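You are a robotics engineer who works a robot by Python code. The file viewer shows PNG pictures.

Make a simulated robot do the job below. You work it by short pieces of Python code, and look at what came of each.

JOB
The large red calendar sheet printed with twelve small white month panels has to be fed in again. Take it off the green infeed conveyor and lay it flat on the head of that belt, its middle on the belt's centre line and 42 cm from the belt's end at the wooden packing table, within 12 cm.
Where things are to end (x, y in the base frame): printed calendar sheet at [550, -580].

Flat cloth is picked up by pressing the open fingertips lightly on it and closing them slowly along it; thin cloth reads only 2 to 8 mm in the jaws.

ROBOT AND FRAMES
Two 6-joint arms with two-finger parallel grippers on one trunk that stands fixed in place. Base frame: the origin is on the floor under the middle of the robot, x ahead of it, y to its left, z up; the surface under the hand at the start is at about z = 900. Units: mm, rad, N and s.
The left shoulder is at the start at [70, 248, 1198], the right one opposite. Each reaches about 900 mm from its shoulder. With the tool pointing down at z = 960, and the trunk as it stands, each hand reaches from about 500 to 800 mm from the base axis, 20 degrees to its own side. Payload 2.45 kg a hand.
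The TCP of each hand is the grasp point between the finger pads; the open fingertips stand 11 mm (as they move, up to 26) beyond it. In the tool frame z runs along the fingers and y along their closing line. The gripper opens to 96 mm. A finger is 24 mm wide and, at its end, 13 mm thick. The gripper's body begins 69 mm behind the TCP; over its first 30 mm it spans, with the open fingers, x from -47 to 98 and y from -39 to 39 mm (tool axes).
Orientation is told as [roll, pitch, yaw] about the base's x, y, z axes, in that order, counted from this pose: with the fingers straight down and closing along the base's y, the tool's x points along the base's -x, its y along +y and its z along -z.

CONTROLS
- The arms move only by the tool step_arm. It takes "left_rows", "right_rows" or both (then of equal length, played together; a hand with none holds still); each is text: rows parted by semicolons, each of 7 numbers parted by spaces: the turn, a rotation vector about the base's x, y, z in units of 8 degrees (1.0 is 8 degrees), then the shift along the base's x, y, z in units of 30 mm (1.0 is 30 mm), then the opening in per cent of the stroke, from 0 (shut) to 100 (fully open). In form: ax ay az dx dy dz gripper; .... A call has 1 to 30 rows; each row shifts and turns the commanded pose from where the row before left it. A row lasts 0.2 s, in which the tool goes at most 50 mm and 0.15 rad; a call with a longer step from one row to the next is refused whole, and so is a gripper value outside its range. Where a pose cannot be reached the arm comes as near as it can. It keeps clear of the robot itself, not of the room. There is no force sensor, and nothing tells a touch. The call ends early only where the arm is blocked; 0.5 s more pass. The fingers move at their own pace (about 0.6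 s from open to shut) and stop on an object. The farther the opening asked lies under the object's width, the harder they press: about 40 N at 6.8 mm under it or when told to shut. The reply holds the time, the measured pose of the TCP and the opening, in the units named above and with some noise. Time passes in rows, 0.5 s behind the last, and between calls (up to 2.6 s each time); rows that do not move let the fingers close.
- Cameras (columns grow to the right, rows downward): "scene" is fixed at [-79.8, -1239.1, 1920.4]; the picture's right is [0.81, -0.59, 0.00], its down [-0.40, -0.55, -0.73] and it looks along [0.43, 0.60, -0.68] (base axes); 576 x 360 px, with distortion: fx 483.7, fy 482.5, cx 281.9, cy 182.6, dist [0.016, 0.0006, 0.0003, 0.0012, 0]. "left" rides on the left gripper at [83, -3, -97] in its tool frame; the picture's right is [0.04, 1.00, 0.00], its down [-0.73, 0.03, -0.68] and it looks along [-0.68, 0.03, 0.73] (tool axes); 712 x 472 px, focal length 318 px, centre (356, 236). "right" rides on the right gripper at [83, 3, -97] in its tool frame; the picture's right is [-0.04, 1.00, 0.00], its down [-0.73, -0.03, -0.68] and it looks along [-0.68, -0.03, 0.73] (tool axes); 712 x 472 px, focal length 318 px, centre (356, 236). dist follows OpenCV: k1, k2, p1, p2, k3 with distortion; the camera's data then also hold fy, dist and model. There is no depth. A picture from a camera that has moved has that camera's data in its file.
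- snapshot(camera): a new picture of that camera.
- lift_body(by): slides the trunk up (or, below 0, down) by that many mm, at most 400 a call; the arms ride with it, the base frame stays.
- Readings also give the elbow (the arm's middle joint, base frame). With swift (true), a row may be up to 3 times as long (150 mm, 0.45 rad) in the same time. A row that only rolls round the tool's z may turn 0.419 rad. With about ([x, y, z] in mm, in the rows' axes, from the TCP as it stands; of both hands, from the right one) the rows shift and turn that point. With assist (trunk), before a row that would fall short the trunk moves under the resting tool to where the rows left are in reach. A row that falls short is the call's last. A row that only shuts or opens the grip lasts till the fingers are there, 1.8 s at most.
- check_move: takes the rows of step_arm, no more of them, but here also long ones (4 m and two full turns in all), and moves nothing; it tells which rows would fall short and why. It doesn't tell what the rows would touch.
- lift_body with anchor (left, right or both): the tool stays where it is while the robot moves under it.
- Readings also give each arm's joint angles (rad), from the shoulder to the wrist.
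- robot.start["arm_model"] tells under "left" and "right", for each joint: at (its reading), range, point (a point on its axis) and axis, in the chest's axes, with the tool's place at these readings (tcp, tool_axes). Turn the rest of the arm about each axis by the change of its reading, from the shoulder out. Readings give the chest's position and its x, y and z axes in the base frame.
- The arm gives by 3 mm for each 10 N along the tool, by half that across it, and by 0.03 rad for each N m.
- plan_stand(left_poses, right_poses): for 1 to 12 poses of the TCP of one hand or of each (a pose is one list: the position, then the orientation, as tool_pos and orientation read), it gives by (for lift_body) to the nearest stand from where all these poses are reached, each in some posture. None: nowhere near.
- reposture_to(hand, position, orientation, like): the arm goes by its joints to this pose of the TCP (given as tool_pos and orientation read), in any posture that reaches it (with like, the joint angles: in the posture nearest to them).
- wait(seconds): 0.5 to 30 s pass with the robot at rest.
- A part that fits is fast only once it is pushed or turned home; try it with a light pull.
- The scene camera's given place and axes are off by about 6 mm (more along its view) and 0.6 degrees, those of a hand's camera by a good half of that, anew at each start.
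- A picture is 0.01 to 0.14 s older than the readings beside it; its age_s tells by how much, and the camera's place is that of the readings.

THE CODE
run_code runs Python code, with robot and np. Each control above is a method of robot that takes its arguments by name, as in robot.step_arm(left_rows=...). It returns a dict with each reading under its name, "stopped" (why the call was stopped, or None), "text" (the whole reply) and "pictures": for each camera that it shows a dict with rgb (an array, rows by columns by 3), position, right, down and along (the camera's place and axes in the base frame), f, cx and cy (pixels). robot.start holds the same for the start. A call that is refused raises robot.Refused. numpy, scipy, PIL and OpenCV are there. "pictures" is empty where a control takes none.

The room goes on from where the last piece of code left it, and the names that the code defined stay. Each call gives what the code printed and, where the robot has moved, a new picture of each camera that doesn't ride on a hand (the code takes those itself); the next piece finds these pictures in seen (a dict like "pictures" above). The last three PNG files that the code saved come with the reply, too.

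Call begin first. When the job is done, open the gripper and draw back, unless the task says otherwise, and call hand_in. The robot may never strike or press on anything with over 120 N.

Request:
begin()

```text
The code runs in /workdir/runs/start0.
time_s: 0.0
left_tool_pos: [562.8, 247.5, 1130.7]
left_orientation: [0.001, 0.001, -0.001]
left_gripper_width: 96.0
left_joint angles: [2.594, 0.002, 0.0, 1.669, -0.002, -0.922, 0.0]
left_elbow: [293.5, 249.1, 1500.2]
right_tool_pos: [424.9, -517.2, 1059.3]
right_orientation: [0.001, 0.003, 0.002]
right_gripper_width: 96.0
right_joint angles: [2.972, 1.126, 0.0, 1.929, -1.208, -1.258, 0.339]
right_elbow: [129.2, -585.5, 1352.7]
trunk travel left (down, up): [-682.0, 158.0]
chest position: [4.3, -2.4, 1197.4]
chest axes: [[1.0, 0.0004, -0.0031], [-0.0004, 1.0, 0.0015], [0.0032, -0.0015, 1.0]]
at 0 s; pictures: scene
```

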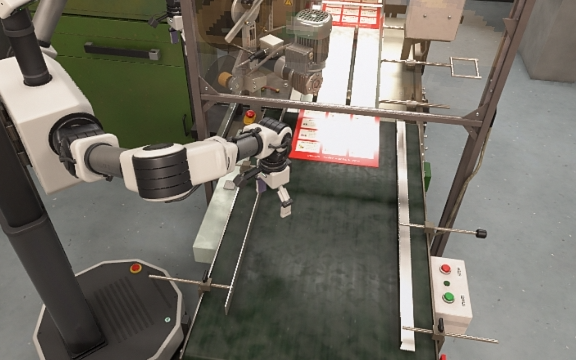

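```python
from PIL import Image
import cv2
print(robot.start.keys())
print(robot.start['text'])
print(robot.start['arm_model'])
def save(p,name,s=1):
    im=Image.fromarray(p['rgb'])
    if s!=1: im=im.resize((int(im.width*s),int(im.height*s)),Image.LANCZOS)
    im.save(name)
P={}
for c in ['scene','left','right']:
    r=robot.snapshot(camera=c)
    P[c]=r['pictures'][c]
    print({k:v for k,v in P[c].items() if k!='rgb'})
save(P['scene'],'s.png',3);save(P['left'],'l.png',2);save(P['right'],'r.png',2)
```

```text
dict_keys(['stopped', 'text', 'time_s', 'left_tool_pos', 'left_orientation', 'left_gripper_width', 'left_joint angles', 'left_elbow', 'right_tool_pos', 'right_orientation', 'right_gripper_width', 'right_joint angles', 'right_elbow', 'trunk travel left (down, up)', 'chest position', 'chest axes', 'pictures', 'arm_model'])
time_s: 0.0
left_tool_pos: [562.8, 247.5, 1130.7]
left_orientation: [0.001, 0.001, -0.001]
left_gripper_width: 96.0
left_joint angles: [2.594, 0.002, 0.0, 1.669, -0.002, -0.922, 0.0]
left_elbow: [293.5, 249.1, 1500.2]
right_tool_pos: [424.9, -517.2, 1059.3]
right_orientation: [0.001, 0.003, 0.002]
right_gripper_width: 96.0
right_joint angles: [2.972, 1.126, 0.0, 1.929, -1.208, -1.258, 0.339]
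right_elbow: [129.2, -585.5, 1352.7]
trunk travel left (down, up): [-682.0, 158.0]
chest position: [4.3, -2.4, 1197.4]
chest axes: [[1.0, 0.0004, -0.0031], [-0.0004, 1.0, 0.0015], [0.0032, -0.0015, 1.0]]
{'left': {'at': [2.59286, 0.00192, 0.0, 1.66888, -0.00122, -0.92171, -0.00017], 'range': [[-1.15192, 2.96706], [-0.40143, 2.56563], [0.0, 0.0], [0.03491, 2.51327], [-2.86234, 2.86234], [-2.00713, 2.00713], [-3.00197, 3.00197]], 'point': [[66.2, 177.8, 0.2], [66.2, 250.1, 0.1], [124.7, 250.5, 96.4], [287.7, 251.3, 305.2], [386.0, 251.3, 270.2], [555.3, 251.0, 143.2], [555.6, 250.9, 88.2]], 'axis': [[0.0, -1.0, 0.0015], [-0.8548, 0.0008, 0.519], [0.0, 0.0, 0.0], [-0.001, 1.0, -0.0032], [-0.7999, 0.0011, 0.6002], [0.0002, -1.0, 0.0022], [-0.0053, 0.0022, 1.0]], 'slides': [False, False, False, False, False, False, False], 'tcp': [556.4, 250.6, -63.4], 'tool_axes': [[-1.0, 0.0, -0.0053], [0.0, 1.0, -0.0022], [0.0053, -0.0022, -1.0]]}, 'right': {'at': [2.97299, 1.12556, 0.0, 1.92894, -1.20829, -1.25873, 0.33859], 'range': [[-1.15192, 2.96706], [-0.40143, 2.56563], [0.0, 0.0], [0.03491, 2.51327], [-2.86234, 2.86234], [-2.00713, 2.00713], [-3.00197, 3.00197]], 'point': [[66.2, -174.1, 0.7], [66.2, -246.4, 0.8], [74.2, -348.0, 48.9], [123.5, -585.3, 155.9], [225.8, -580.0, 136.2], [416.0, -513.2, 72.0], [416.2, -513.3, 17.0]], 'axis': [[0.0, -1.0, 0.0015], [0.9863, -0.0003, -0.1648], [0.0, 0.0, 0.0], [0.1487, 0.4321, 0.8895], [0.8989, 0.3158, -0.3037], [0.3327, -0.943, 0.0039], [0.0045, -0.0025, -1.0]], 'slides': [False, False, False, False, False, False, False], 'tcp': [416.9, -513.7, -134.6], 'tool_axes': [[-1.0, -0.0006, -0.0045], [-0.0006, 1.0, -0.0025], [0.0045, -0.0025, -1.0]]}}
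{'position': array([  -79.8, -1239.1,  1920.4]), 'right': array([ 0.8106, -0.5856,  0.    ]), 'down': array([-0.3975, -0.5503, -0.7343]), 'along': array([ 0.43  ,  0.5953, -0.6788]), 'f': 483.7, 'cx': 281.9, 'cy': 182.6, 'fy': 482.5, 'dist': array([0.016 , 0.0006, 0.0003, 0.0012, 0.    ]), 'model': 'radial', 'age_s': 0.036}
{'position': array([ 481.5,  244. , 1227.7]), 'right': array([-4.120e-02,  9.992e-01, -3.000e-04]), 'down': array([0.7355, 0.0306, 0.6768]), 'along': array([ 0.6762,  0.0277, -0.7362]), 'f': 317.5, 'cx': 356.0, 'cy': 236.0, 'age_s': 0.05}
{'position': array([ 341.9, -513.6, 1156.7]), 'right': array([ 0.0404,  0.9991, -0.0011]), 'down': array([ 0.7342, -0.029 ,  0.6784]), 'along': array([ 0.6777, -0.0283, -0.7348]), 'f': 317.5, 'cx': 356.0, 'cy': 236.0, 'age_s': 0.047}
at 0 s; pictures: s.png, l.png, r.png
```

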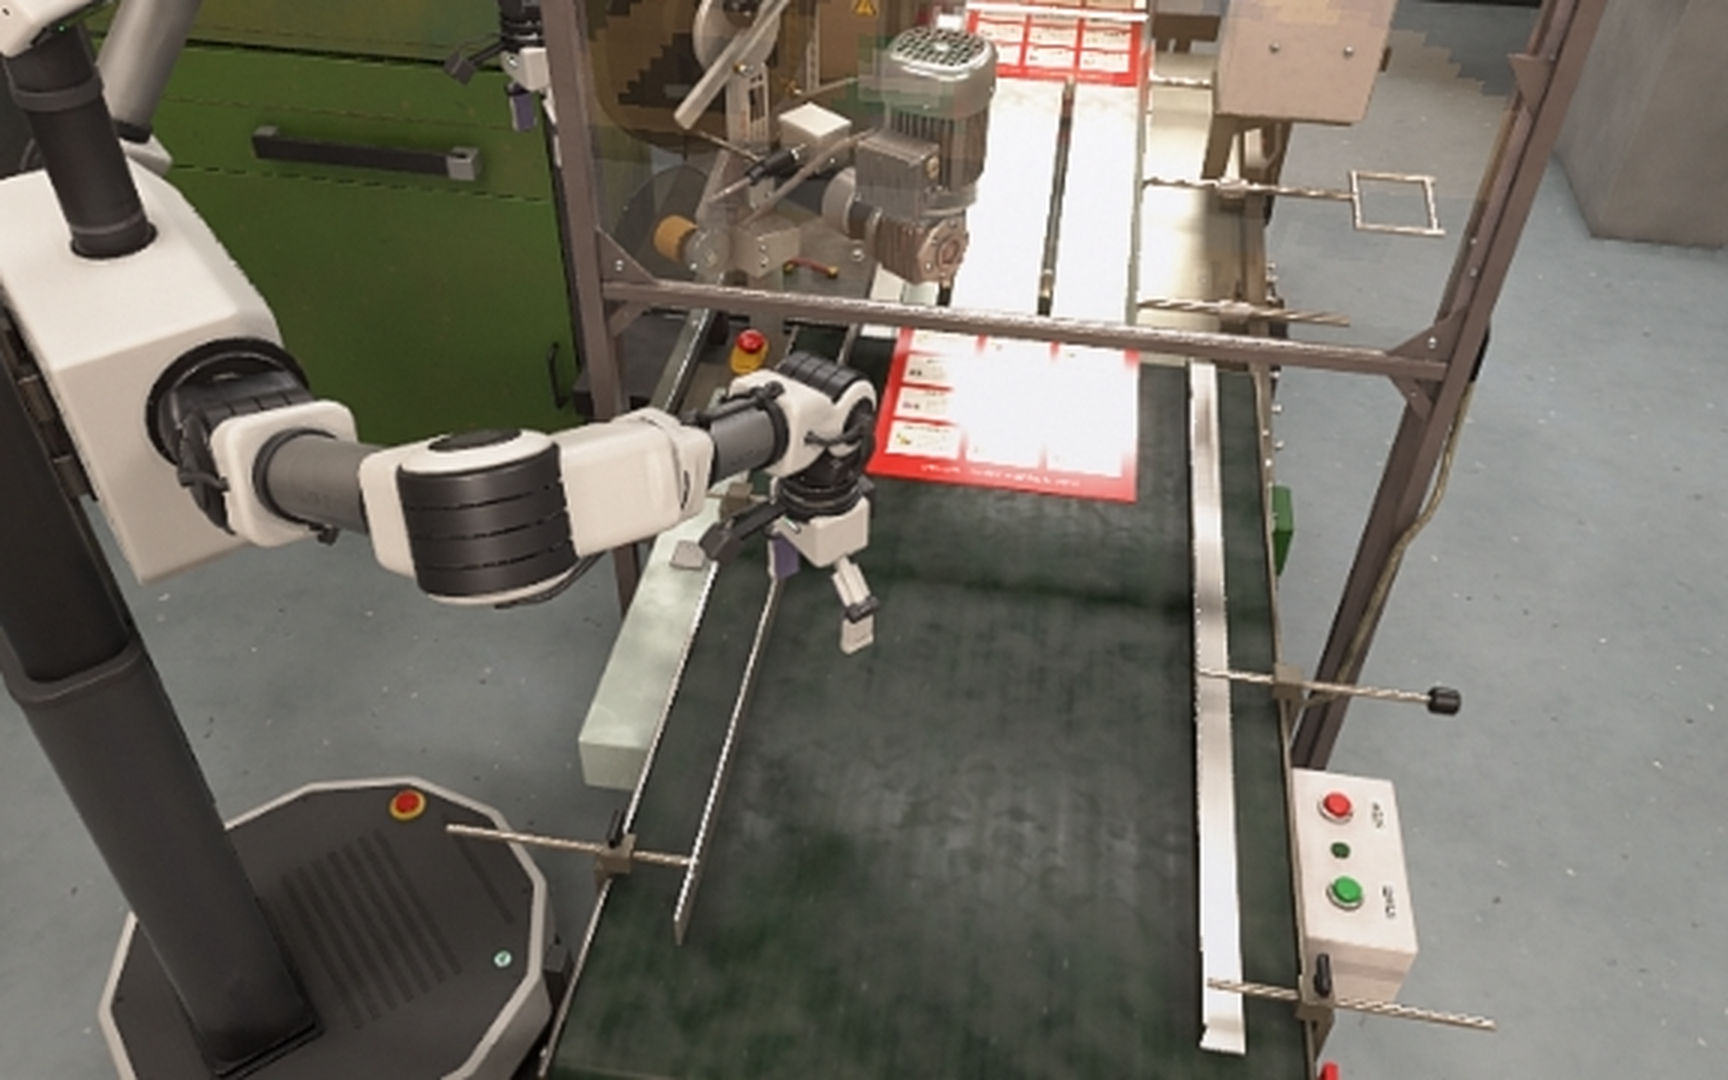

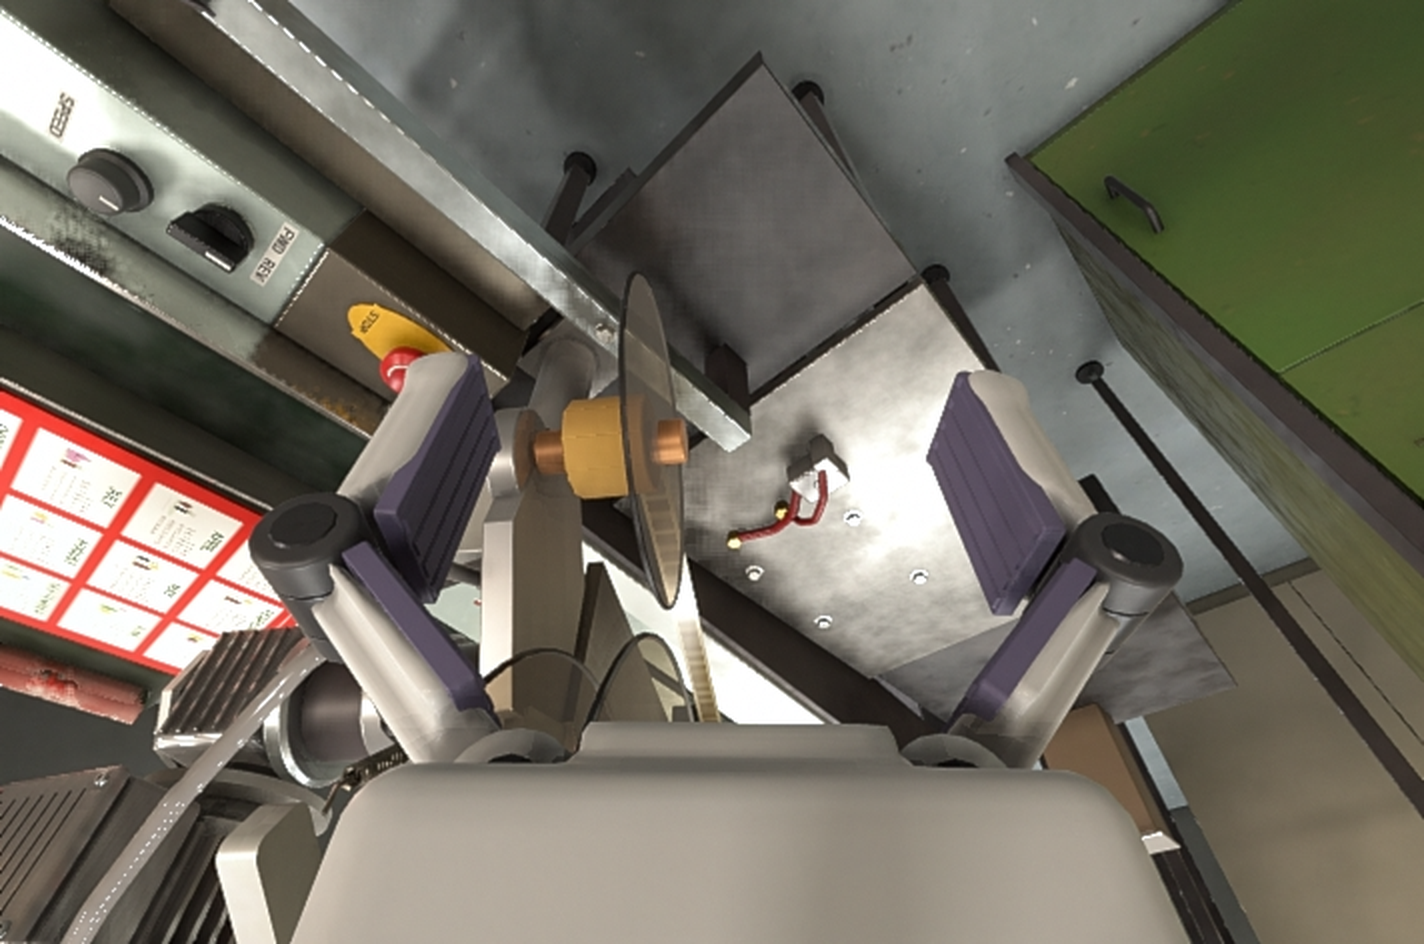

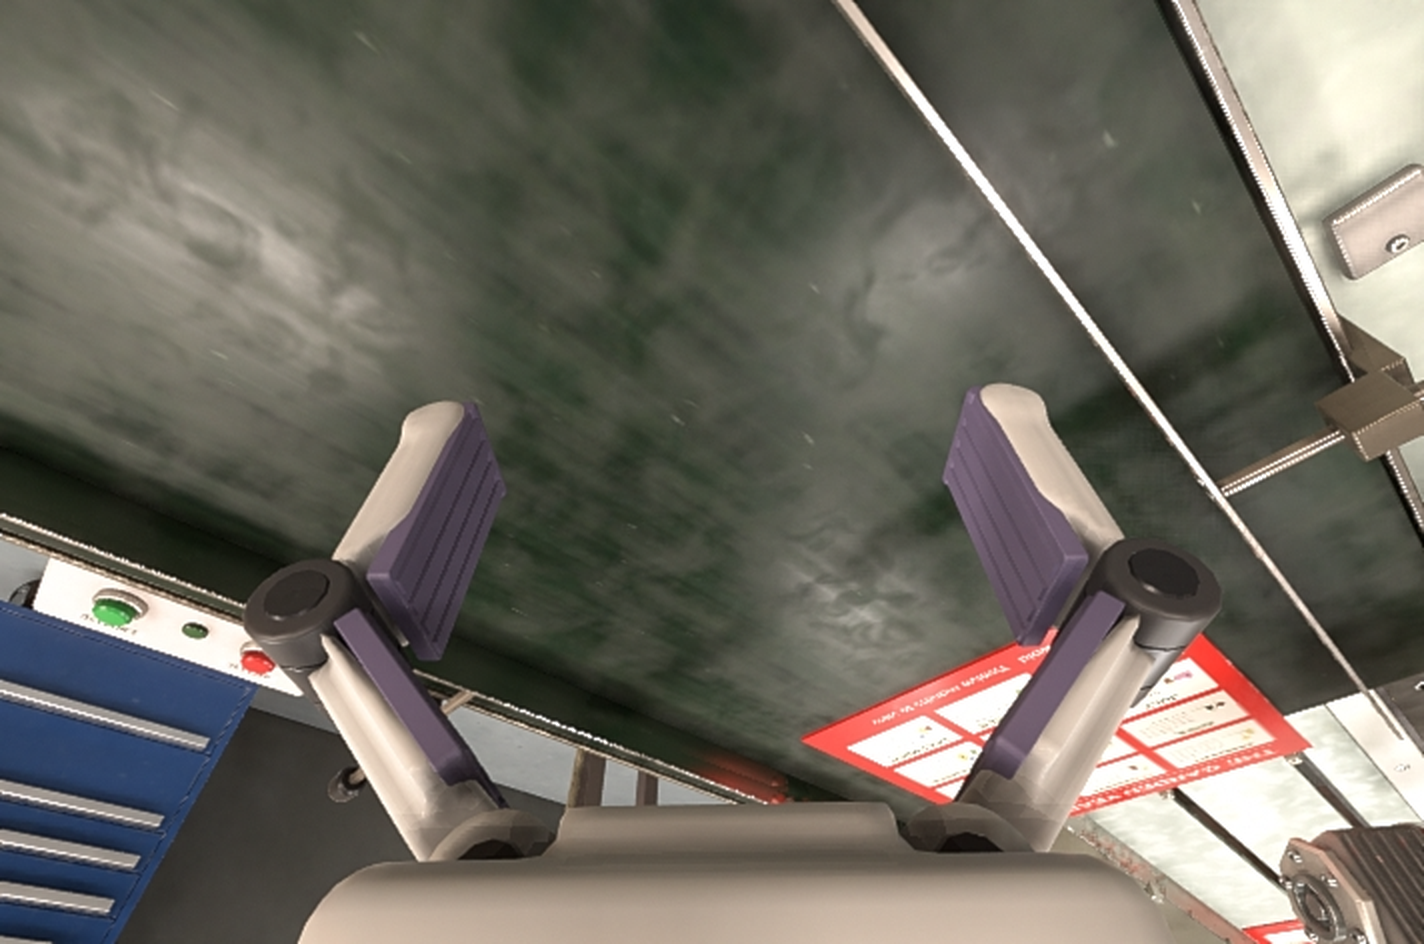

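```python
def ray(p,u,v):
    if 'dist' in p and p.get('dist') is not None:
        K=np.array([[p['f'],0,p['cx']],[0,p.get('fy',p['f']),p['cy']],[0,0,1]])
        x,y=cv2.undistortPoints(np.array([[[u,v]]],float),K,np.array(p['dist']))[0,0]
    else:
        x,y=(u-p['cx'])/p['f'],(v-p['cy'])/p['f']
    d=np.array(p['along'])+x*np.array(p['right'])+y*np.array(p['down'])
    return np.array(p['position']),d/np.linalg.norm(d)
def bp(p,u,v,z=900):
    o,d=ray(p,u,v); return o+d*(z-o[2])/d[2]
def proj(p,X):
    X=np.asarray(X,float); d=X-np.array(p['position'])
    c=np.stack([d@p['right'],d@p['down'],d@p['along']],-1)
    x=c[...,0]/c[...,2];y=c[...,1]/c[...,2]
    if 'dist' in p and p.get('dist') is not None:
        k1,k2,p1,p2,k3=p['dist'];r2=x*x+y*y;g=1+k1*r2+k2*r2*r2+k3*r2**3
        x,y=x*g+2*p1*x*y+p2*(r2+2*x*x),y*g+p1*(r2+2*y*y)+2*p2*x*y
    u=p['cx']+p['f']*x; v=p['cy']+p.get('fy',p['f'])*y
    return np.stack([np.where(c[...,2]>0,u,-1e4),v],-1)
def tri(*obs):
    A=np.zeros((3,3));b=np.zeros(3);R=[]
    for p,u,v in obs:
        o,d=ray(p,u,v);M=np.eye(3)-np.outer(d,d);A+=M;b+=M@o;R.append((o,M))
    X=np.linalg.solve(A,b);return X.round(1),[round(float(np.linalg.norm(M@(X-o))),1) for o,M in R]
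def ortho(p,z=900,x0=100,x1=1400,y0=-1100,y1=500,s=1.0,name=None):
    xs=np.arange(x0,x1,1/s);ys=np.arange(y1,y0,-1/s)
    X,Y=np.meshgrid(xs,ys);uv=proj(p,np.stack([X,Y,np.full_like(X,z)],-1)).astype(np.float32)
    im=cv2.remap(p['rgb'],uv[...,0],uv[...,1],cv2.INTER_CUBIC)
    im=np.ascontiguousarray(im)
    for x in range(int(np.ceil(x0/100))*100,x1,100):
        c=int((x-x0)*s);cv2.line(im,(c,0),(c,im.shape[0]),(0,255,255),1);cv2.putText(im,str(x),(c+2,14),0,0.45,(255,255,0),1)
    for y in range(int(np.ceil(y0/100))*100,y1,100):
        c=int((y1-y)*s);cv2.line(im,(0,c),(im.shape[1],c),(0,255,255),1);cv2.putText(im,str(y),(2,c-2),0,0.45,(255,255,0),1)
    if name: Image.fromarray(im).save(name)
    return im
ortho(P['scene'],name='o1.png');ortho(P['right'],name='o2.png');ortho(P['left'],name='o3.png')
S=P['scene']
print(tri((S,1135/3,501/3),(P['right'],803/2,740/2)))
for n,(u,v) in dict(nr=(1135,501),nl=(866,472),fl=(901,328),fr=(1139,350)).items(): print(n,bp(S,u/3,v/3))
```

```text
(array([ 855.3, -466.6,  916.5]), [9.8, 9.8])
nr [ 861.39725325 -465.72939577  900.        ]
nl [ 656.64106814 -257.61715691  900.        ]
fl [857.60937796 -58.25552343 900.        ]
fr [1062.69953143 -265.14677565  900.        ]
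at 0 s; pictures: o1.png, o2.png, o3.png
```

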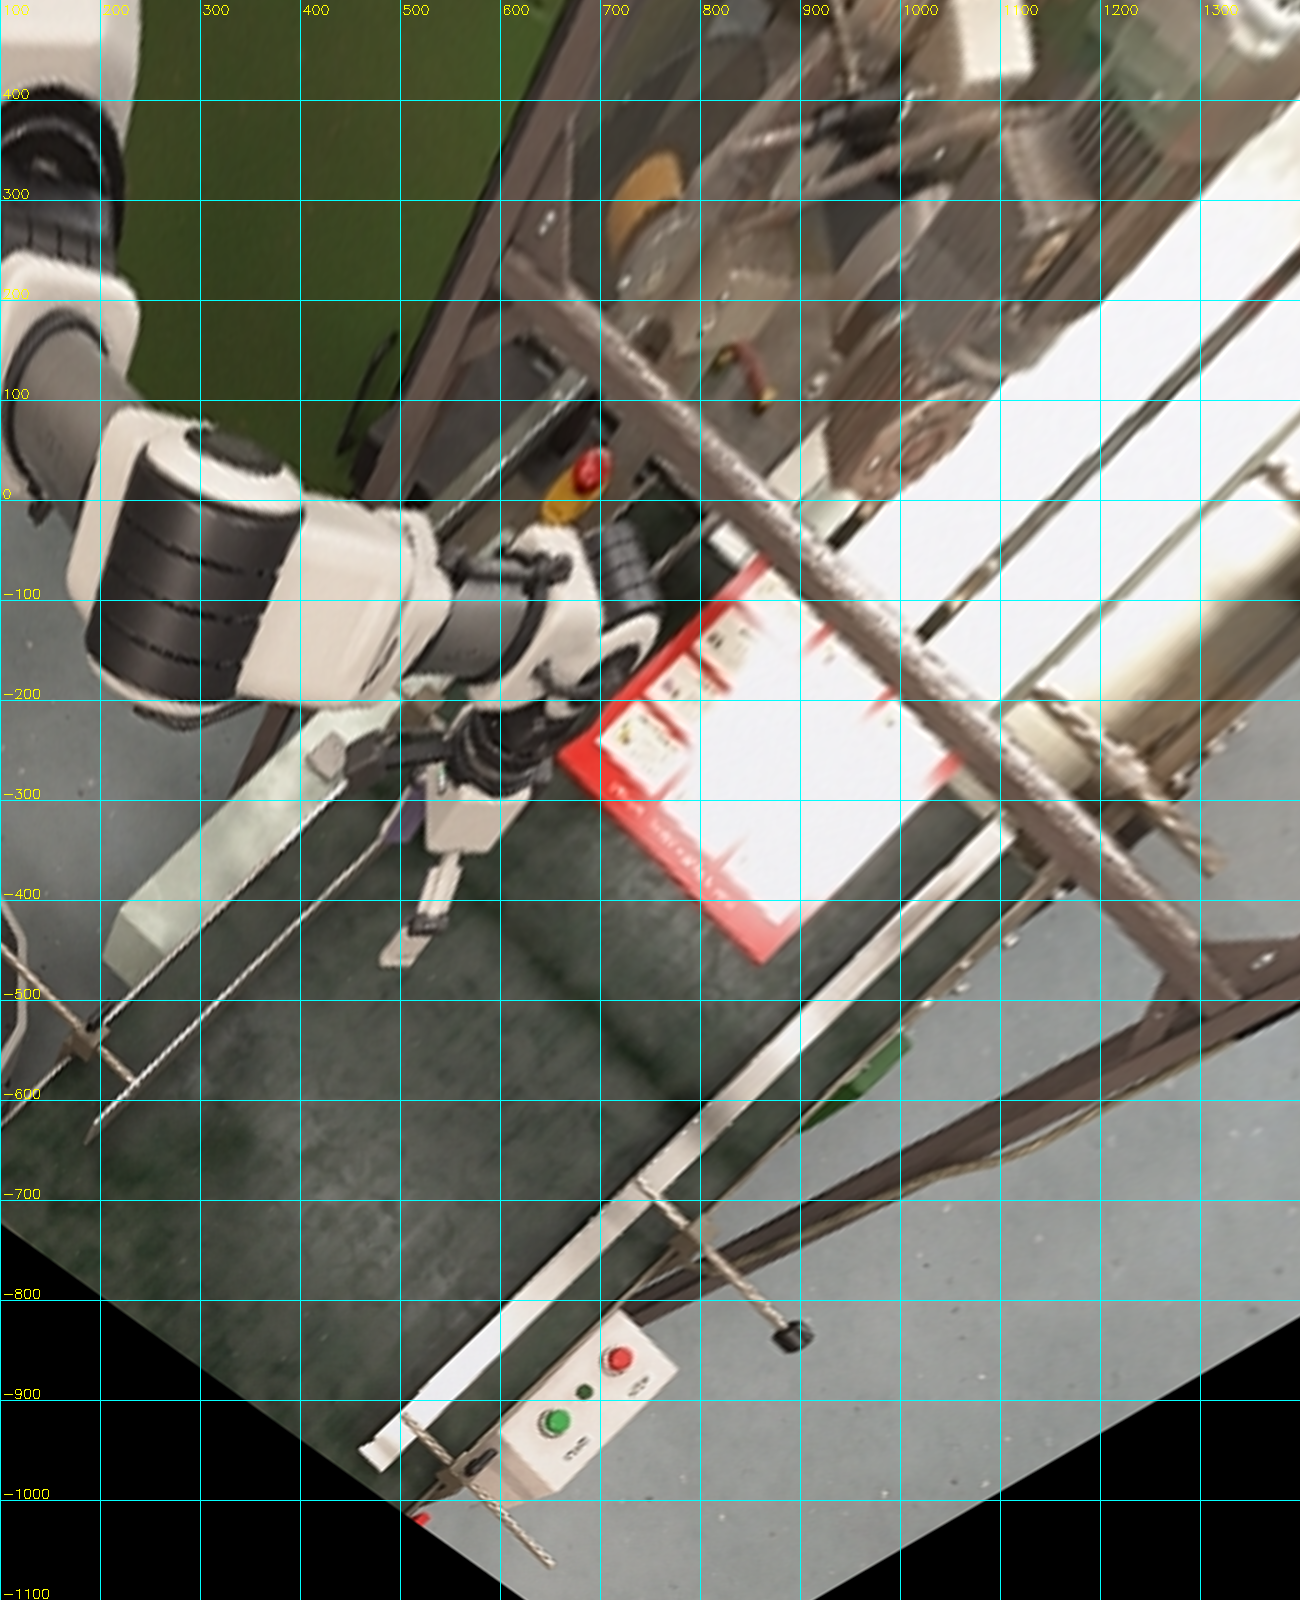

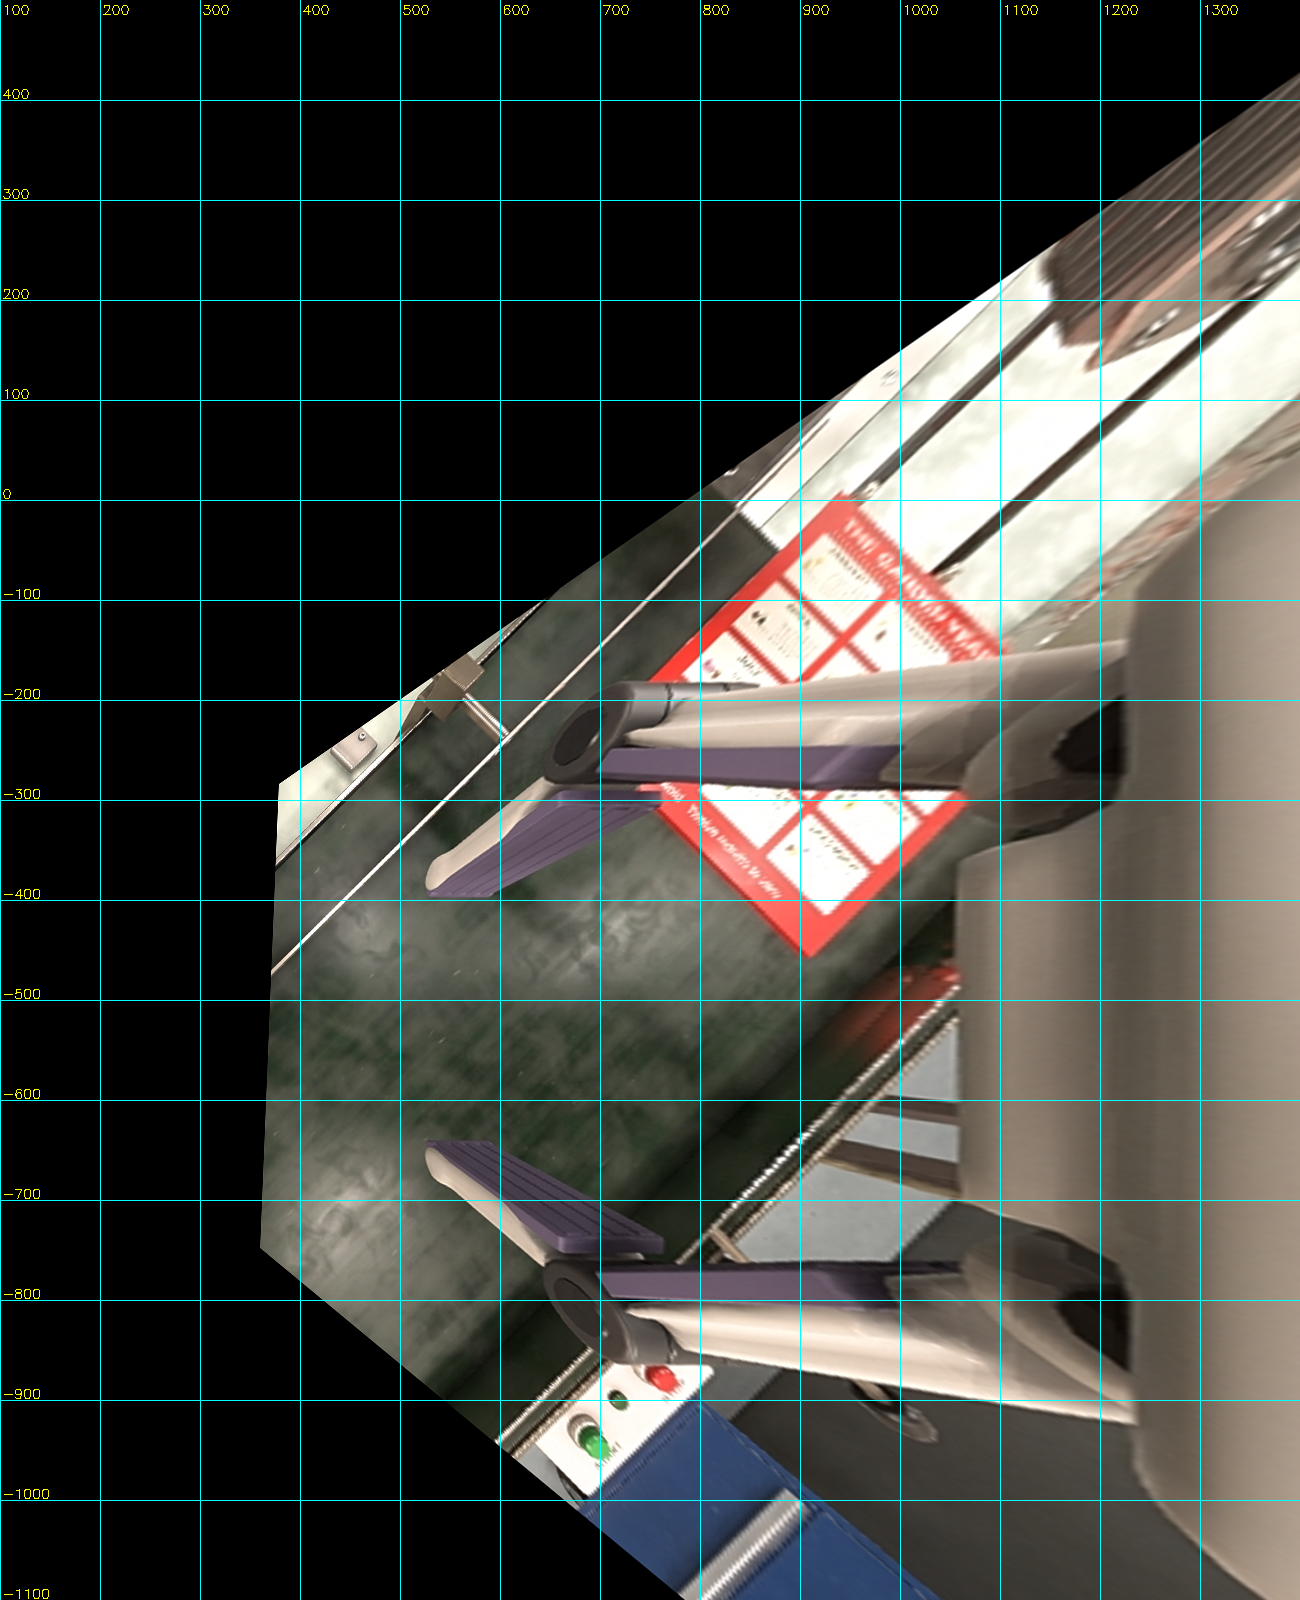

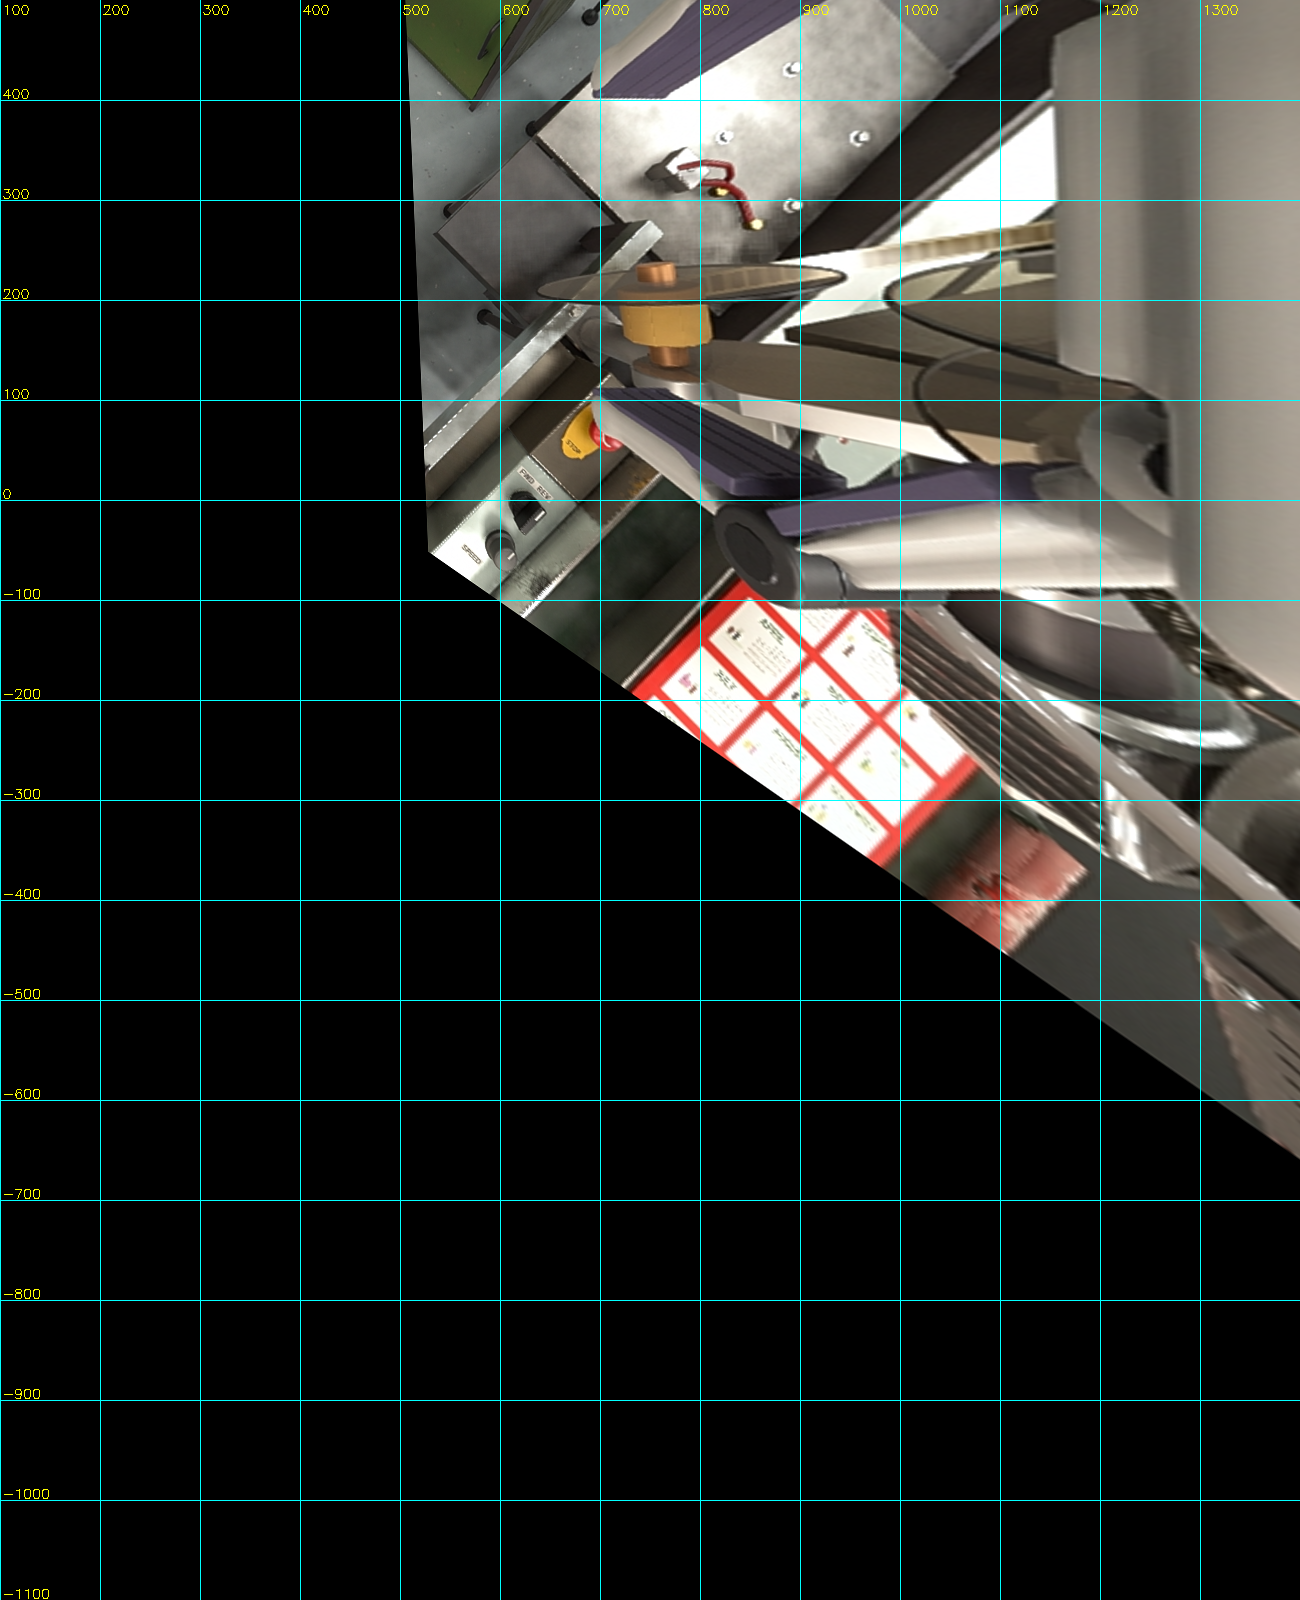

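```python
from scipy.spatial.transform import Rotation as Rot
R0=np.diag([-1.,1,-1])
def RR(o): return Rot.from_euler('xyz',o).as_matrix()@R0
def EE(R): return Rot.from_matrix(R@R0.T).as_euler('xyz')
last=robot.snapshot(camera='scene')
print(last['text'])
cur=robot.start
G={'right':100,'left':100}
def rows_to(p0,Ra,p1,Rb,g,v=25,w=0.08,g0=None,n=None):
    dp=np.array(p1,float)-p0; rv=Rot.from_matrix(Rb@Ra.T).as_rotvec()
    if n is None: n=max(1,int(np.ceil(max(np.linalg.norm(dp)/v,np.linalg.norm(rv)/w))))
    out=[]
    for i in range(n):
        gg=g if g0 is None else g0+(g-g0)*(i+1)/n
        out.append(list(rv/n/np.radians(8))+list(dp/n/30)+[gg])
    return out
def txt(rows): return '; '.join(' '.join('%.4f'%x for x in r) for r in rows)
def show(r,h='right'):
    print('t',r['time_s'],'pos',r[h+'_tool_pos'],'ori',r[h+'_orientation'],'w',r[h+'_gripper_width'],'elbow',r[h+'_elbow'],'chest',r['chest position'],'stopped',r['stopped'])
def play(rows,h='right',**kw):
    global cur
    for i in range(0,len(rows),30):
        r=robot.step_arm(**{h+'_rows':txt(rows[i:i+30])},**kw);cur=r
        if r['stopped']: print(r['text']);break
    G[h]=rows[-1][6]
    show(r,h);return r
def pose(h='right'): return np.array(cur[h+'_tool_pos'],float),RR(cur[h+'_orientation'])
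def move(p,R=None,g=None,h='right',v=25,w=0.08,**kw):
    p0,Ra=pose(h)
    return play(rows_to(p0,Ra,p,Ra if R is None else R,G[h] if g is None else g,v,w),h,**kw)
def check(p,R,h='right',frm=None):
    p0,Ra=pose(h) if frm is None else frm
    rows=rows_to(p0,Ra,p,R,G[h],v=40,w=0.14)
    print(robot.check_move(**{h+'_rows':txt(rows)})['text'])
def snap(c='right',name=None,s=2):
    p=robot.snapshot(camera=c)['pictures'][c]
    if name: save(p,name,s)
    return p
def ori(yaw,tilt=0,roll=0): return RR([np.radians(roll),-np.radians(tilt),np.radians(yaw)])
c45=np.sqrt(.5)
def B(s,t,z): return np.array([(s-t)*c45,(s+t)*c45,z])
def toB(p): return np.array([(p[0]+p[1])*c45,(p[1]-p[0])*c45,p[2]]).round(1)
print(ori(45,30)[:,2])
check([440,-560,1100],ori(45,35))
```

```text
taken
[ 0.35355339  0.35355339 -0.8660254 ]
right hand would fall short: row 1, 2, 3, 4, 5, 6, 7, 8 (row 1: joint 1 at its end (1 is at the shoulder); short by 7.0 mm and 0.105 rad; the last pose is in reach with the trunk moved by -400.0 mm; with assist the robot looks for a place from which the rows are in reach)
at 0 s; pictures: scene
```

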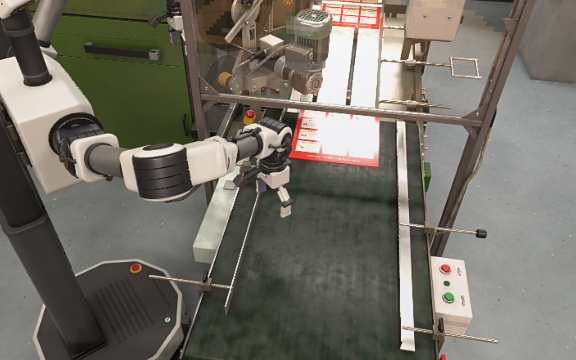

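```python
from scipy.optimize import least_squares
AM=robot.start['arm_model']
def fk(q,h='right',chest=None,full=False):
    m=AM[h];R=np.eye(3);t=np.zeros(3);pts=[]
    for i in range(7):
        a=np.array(m['axis'][i]);p=np.array(m['point'][i])
        pts.append(R@p+t)
        if np.linalg.norm(a)<.5: continue
        Ri=Rot.from_rotvec(a/np.linalg.norm(a)*(q[i]-m['at'][i])).as_matrix()
        t=t+R@(p-Ri@p);R=R@Ri
    C=np.array(robot.start['chest axes']).T;c=np.array(cur['chest position'] if chest is None else chest)
    pos=C@(R@np.array(m['tcp'])+t)+c;Rt=C@R@np.array(m['tool_axes']).T
    if full: return pos,Rt,np.array([C@x+c for x in pts])
    return pos,Rt
idx=[0,1,3,4,5,6]
def ik(p,R,q0,h='right',chest=None):
    rg=np.array(AM[h]['range'])[idx]
    def f(x):
        q=np.zeros(7);q[idx]=x;pp,Rt=fk(q,h,chest)
        return np.r_[pp-p,300*Rot.from_matrix(Rt@R.T).as_rotvec()]
    s=least_squares(f,np.clip(np.array(q0)[idx],rg[:,0]+1e-3,rg[:,1]-1e-3),bounds=(rg[:,0],rg[:,1]),max_nfev=60)
    q=np.zeros(7);q[idx]=s.x;return q,np.linalg.norm(s.fun)
q0=np.array(cur['right_joint angles'])
print(fk(q0,full=True))
for z in [930]:
  for s_,t_ in [(330,-795),(330,-700),(-130,-795),(-130,-700)]:
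    for yaw in [0,20,45]:
      for tilt in [0,20,40]:
        q,e=ik(B(s_,t_,z),ori(yaw,tilt),q0)
        pts=fk(q,full=True)[2]
        print(s_,t_,yaw,tilt,q.round(2),round(e,1),'elb',toB(pts[3]),'wr',toB(pts[5]))
```

```text
(array([ 420.93099972, -515.57564114, 1060.26768163]), array([[-1.00001500e+00, -4.89258657e-04,  8.81433432e-04],
       [-4.73254233e-04,  1.00000439e+00, -5.24407899e-05],
       [-9.82306162e-04, -5.14557165e-05, -1.00001870e+00]]), array([[  70.57188   , -176.47457   , 1197.63363   ],
       [  70.60111163, -248.77472   , 1197.62518003],
       [  78.83555963, -350.46503272, 1245.49579121],
       [ 128.6606416 , -587.95561115, 1351.83483188],
       [ 230.87520207, -582.57838132, 1331.72416828],
       [ 420.77860893, -515.58129081, 1266.87139967],
       [ 420.77957695, -515.5466891 , 1211.87063019]]))
330 -795 0 0 [ 1.57  0.11  0.    0.18  0.   -1.32 -0.11] 34.7 elb [ 108.9 -519.  1165.4] wr [ 303.7 -762.2 1138.6]
330 -795 0 20 [ 1.8   0.13  0.    0.74  0.02 -0.71 -0.15] 0.0 elb [ 101.8 -521.5 1250.9] wr [ 280.  -745.1 1124.1]
330 -795 0 40 [ 1.92  0.15  0.    1.17 -2.37  0.07  2.22] 0.0 elb [  87.7 -520.5 1296. ] wr [ 236.2 -701.  1088.3]
330 -795 20 0 [ 1.57  0.11  0.    0.18  0.   -1.32 -0.46] 34.7 elb [ 108.9 -519.  1165.4] wr [ 303.7 -762.2 1138.6]
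330 -795 20 20 [ 1.77  0.18  0.    0.7  -2.86  0.77  2.43] 17.3 elb [  86.3 -534.3 1241.7] wr [ 254.  -767.7 1118.5]
330 -795 20 40 [ 1.89  0.23  0.    1.07 -2.15  0.36  1.69] 0.0 elb [  66.4 -539.1 1281.6] wr [ 209.7 -738.8 1088.3]
330 -795 45 0 [ 1.57  0.11  0.    0.18  0.   -1.32 -0.9 ] 34.7 elb [ 108.9 -519.  1165.4] wr [ 303.7 -762.2 1138.6]
330 -795 45 20 [ 1.55  0.19  0.    0.18 -2.83  1.18  2.07] 1.2 elb [  84.3 -536.3 1157.5] wr [ 258.6 -793.7 1124.2]
330 -795 45 40 [ 1.75  0.28  0.    0.74 -2.33  0.81  1.55] 0.0 elb [  55.6 -554.8 1229.8] wr [ 197.2 -795.  1088.3]
330 -700 0 0 [ 1.83  0.02  0.    0.77 -0.01 -1.06 -0.02] 0.0 elb [ 131.2 -494.  1262.2] wr [ 330.  -700.  1136.6]
330 -700 0 20 [ 2.01  0.03  0.    1.27 -0.01 -0.4  -0.02] 0.0 elb [ 116.5 -482.  1331. ] wr [ 280.  -650.1 1124.1]
330 -700 0 40 [ 2.06  0.03  0.    1.55 -0.03  0.19  0.  ] 0.0 elb [ 110.9 -479.3 1345.3] wr [ 236.1 -606.1 1088.3]
330 -700 20 0 [ 1.83  0.02  0.    0.77 -0.01 -1.06 -0.37] 0.0 elb [ 131.2 -494.  1262.3] wr [ 330.  -700.  1136.6]
330 -700 20 20 [ 2.01  0.08  0.    1.24 -2.86  0.45  2.48] 3.9 elb [ 103.1 -495.9 1327.2] wr [ 263.4 -670.1 1123. ]
330 -700 20 40 [ 2.04  0.14  0.    1.5  -1.22  0.26  0.8 ] 0.0 elb [  82.5 -506.5 1338.8] wr [ 209.7 -643.9 1088.3]
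330 -700 45 0 [ 1.83  0.02  0.    0.77 -0.01 -1.06 -0.8 ] 0.0 elb [ 131.2 -494.  1262.3] wr [ 330.  -700.  1136.6]
330 -700 45 20 [ 1.96  0.12  0.    1.12 -2.76  0.65  1.96] 0.0 elb [  95.6 -509.4 1310.3] wr [ 259.4 -699.9 1124.1]
330 -700 45 40 [ 1.98  0.22  0.    1.31 -2.01  0.54  1.17] 0.0 elb [  62.4 -530.9 1314.2] wr [ 197.2 -700.  1088.3]
-130 -795 0 0 [ 2.37  1.05  0.    1.37 -0.91 -0.92 -0.22] 0.0 elb [-248.3 -564.  1311. ] wr [-130.  -795.  1136.6]
-130 -795 0 20 [ 2.92  1.57  0.    1.57 -1.57 -1.01  0.  ] 4.7 elb [-370.2 -513.1 1190.9] wr [-176.5 -749.3 1123.8]
-130 -795 0 40 [ 2.79  1.57  0.    1.55 -1.51 -0.58 -0.07] 50.7 elb [-371.  -512.2 1186.9] wr [-192.2 -745.3 1079.6]
-130 -795 20 0 [ 2.37  1.05  0.    1.37 -0.91 -0.92 -0.57] 0.0 elb [-248.3 -564.  1311. ] wr [-130.  -795.  1136.6]
-130 -795 20 20 [ 2.81  1.48  0.    1.49 -1.27 -0.93 -0.52] 0.0 elb [-361.7 -519.3 1220.1] wr [-194.1 -765.2 1124.1]
-130 -795 20 40 [ 2.78  1.57  0.    1.38 -0.92 -0.73 -0.91] 34.1 elb [-371.1 -512.2 1186.7] wr [-237.1 -774.4 1081.2]
-130 -795 45 0 [ 2.37  1.05  0.    1.37 -0.91 -0.92 -1.  ] 0.0 elb [-248.3 -564.  1311. ] wr [-130.  -795.  1136.6]
-130 -795 45 20 [ 2.52  1.26  0.    1.34 -0.73 -0.89 -1.27] 0.0 elb [-314.5 -543.9 1271.7] wr [-200.7 -795.  1124.1]
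-130 -795 45 40 [ 2.97  1.68  0.    1.26 -0.93 -1.12 -1.33] 2.2 elb [-373.5 -506.6 1151.8] wr [-263.6 -792.5 1088.5]
-130 -700 0 0 [ 2.96  1.57  0.    1.79 -1.61 -1.4   0.22] 2.9 elb [-370.  -513.2 1192. ] wr [-127.2 -702.2 1136.2]
-130 -700 0 20 [ 2.91  1.57  0.    1.83 -1.73 -1.11  0.3 ] 59.5 elb [-370.3 -513.  1190.4] wr [-122.7 -690.1 1118.6]
-130 -700 0 40 [ 2.73  1.57  0.    1.91 -2.12 -0.71  0.64] 106.4 elb [-371.5 -511.8 1185.3] wr [-121.4 -656.  1065. ]
-130 -700 20 0 [ 2.96  1.57  0.    1.79 -1.61 -1.4  -0.12] 3.0 elb [-370.  -513.2 1192. ] wr [-127.2 -702.2 1136.2]
-130 -700 20 20 [ 2.91  1.57  0.    1.72 -1.51 -1.1  -0.23] 58.0 elb [-370.3 -513.  1190.4] wr [-144.2 -716.7 1118.5]
-130 -700 20 40 [ 2.74  1.57  0.    1.57 -1.09 -0.68 -0.68] 101.5 elb [-371.4 -511.8 1185.4] wr [-191.1 -736.4 1063.6]
-130 -700 45 0 [ 2.96  1.57  0.    1.79 -1.61 -1.4  -0.56] 3.0 elb [-370.  -513.2 1192. ] wr [-127.2 -702.2 1136.2]
-130 -700 45 20 [ 2.91  1.57  0.    1.62 -1.31 -1.17 -0.84] 43.8 elb [-370.3 -513.  1190.4] wr [-167.5 -739.9 1118.3]
-130 -700 45 40 [ 2.74  1.57  0.    1.39 -0.73 -1.01 -1.39] 64.6 elb [-371.4 -511.9 1185.5] wr [-236.2 -768.2 1068.1]
at 0 s; pictures: none, as the robot has not moved
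```

```python
def simpath(wps,q=None,h='right',chest=None,n=6,verbose=True):
    q=np.array(cur[h+'_joint angles']) if q is None else q
    p0,Ra=fk(q,h,chest)
    for p1,Rb in wps:
        rv=Rot.from_matrix(Rb@Ra.T).as_rotvec()
        for i in range(1,n+1):
            p=p0+(p1-p0)*i/n;R=Rot.from_rotvec(rv*i/n).as_matrix()@Ra
            q,e=ik(p,R,q,h,chest);pts=fk(q,h,chest,full=True)[2]
            if verbose: print(toB(p),q.round(2),round(e,1),'elb',toB(pts[3]),'wr',toB(pts[5]))
        p0,Ra=p1,Rb
    return q
print(toB(cur['right_tool_pos']))
simpath([(B(-40,-800,1040),ori(10,5)),(B(-10,-880,1040),ori(40,35))])
check(B(-40,-800,1040),ori(10,5))
```

```text
[ -65.3 -666.2 1059.3]
[ -62.4 -685.2 1056.9] [ 2.89  1.07  0.    1.85 -1.15 -1.18  0.23] 0.0 elb [-305.5 -511.7 1365.7] wr [ -64.9 -683.2 1263.5]
[ -57.9 -708.1 1053.5] [ 2.81  1.01  0.    1.77 -1.08 -1.11  0.12] 0.0 elb [-285.5 -517.6 1375.4] wr [ -62.8 -704.4 1260. ]
[ -53.5 -731.1 1050.1] [ 2.74  0.97  0.    1.68 -1.01 -1.06  0.01] 0.0 elb [-265.  -524.4 1381.3] wr [ -60.7 -725.6 1256.5]
[ -49.  -754.1 1046.8] [ 2.66  0.92  0.    1.59 -0.92 -1.02 -0.11] 0.0 elb [-244.3 -531.8 1383.7] wr [ -58.7 -746.9 1253. ]
[ -44.5 -777.  1043.4] [ 2.58  0.89  0.    1.49 -0.83 -0.99 -0.23] 0.0 elb [-223.4 -539.7 1382.6] wr [ -56.7 -768.3 1249.4]
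[ -40. -800. 1040.] [ 2.5   0.85  0.    1.38 -0.73 -0.98 -0.35] 0.0 elb [-202.5 -547.9 1378.2] wr [ -54.8 -789.7 1245.8]
[ -35.  -813.3 1040. ] [ 2.49  0.87  0.    1.34 -0.65 -0.93 -0.52] 0.0 elb [-207.9 -550.3 1371.4] wr [ -67.8 -798.9 1243.5]
[ -30.  -826.7 1040. ] [ 2.47  0.89  0.    1.29 -0.54 -0.9  -0.71] 0.0 elb [-210.6 -553.7 1363.7] wr [ -80.9 -809.7 1239.5]
[ -25. -840. 1040.] [ 2.43  0.9   0.    1.23 -0.4  -0.88 -0.91] 0.0 elb [-209.8 -558.2 1354.9] wr [ -93.7 -822.2 1234. ]
[ -20.  -853.3 1040. ] [ 2.38  0.9   0.    1.15 -0.23 -0.9  -1.14] 0.0 elb [-205.3 -564.  1344.4] wr [-106.1 -836.4 1227.1]
[ -15.  -866.7 1040. ] [ 2.31  0.9   0.    1.05 -0.04 -0.95 -1.36] 0.0 elb [-196.6 -571.3 1331.2] wr [-117.6 -852.2 1218.7]
[ -10. -880. 1040.] [ 2.21  0.89  0.    0.92  0.15 -1.04 -1.56] 0.0 elb [-183.6 -580.1 1313.3] wr [-128.1 -869.7 1209.2]
every row is in reach
at 0 s; pictures: scene
```

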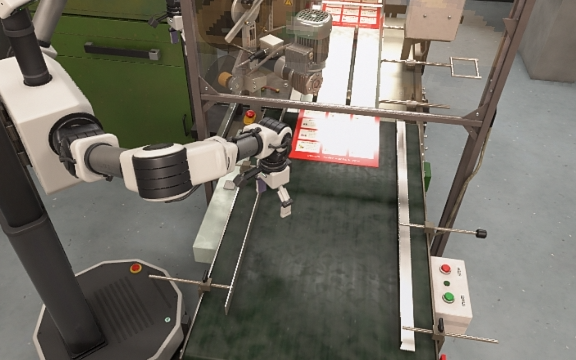

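```python
move(B(-40,-800,1040),ori(10,5))
A1=snap('right','r1.png')
move(B(-30,-870,1040),ori(40,35))
A2=snap('right','r2.png')
S2=snap('scene','s.png',3)
```

```text
t 2.5 pos [534.6, -594.3, 1040.6] ori [-0.001, -0.09, 0.173] w 96.0 elbow [233.4, -534.0, 1377.7] chest [4.6, -2.5, 1197.4] stopped None
t 5.1 pos [594.0, -634.0, 1039.7] ori [0.002, -0.612, 0.695] w 96.0 elbow [248.1, -553.7, 1320.4] chest [3.8, -2.8, 1198.0] stopped None
at 5 s; pictures: scene, r1.png, r2.png, s.png
```

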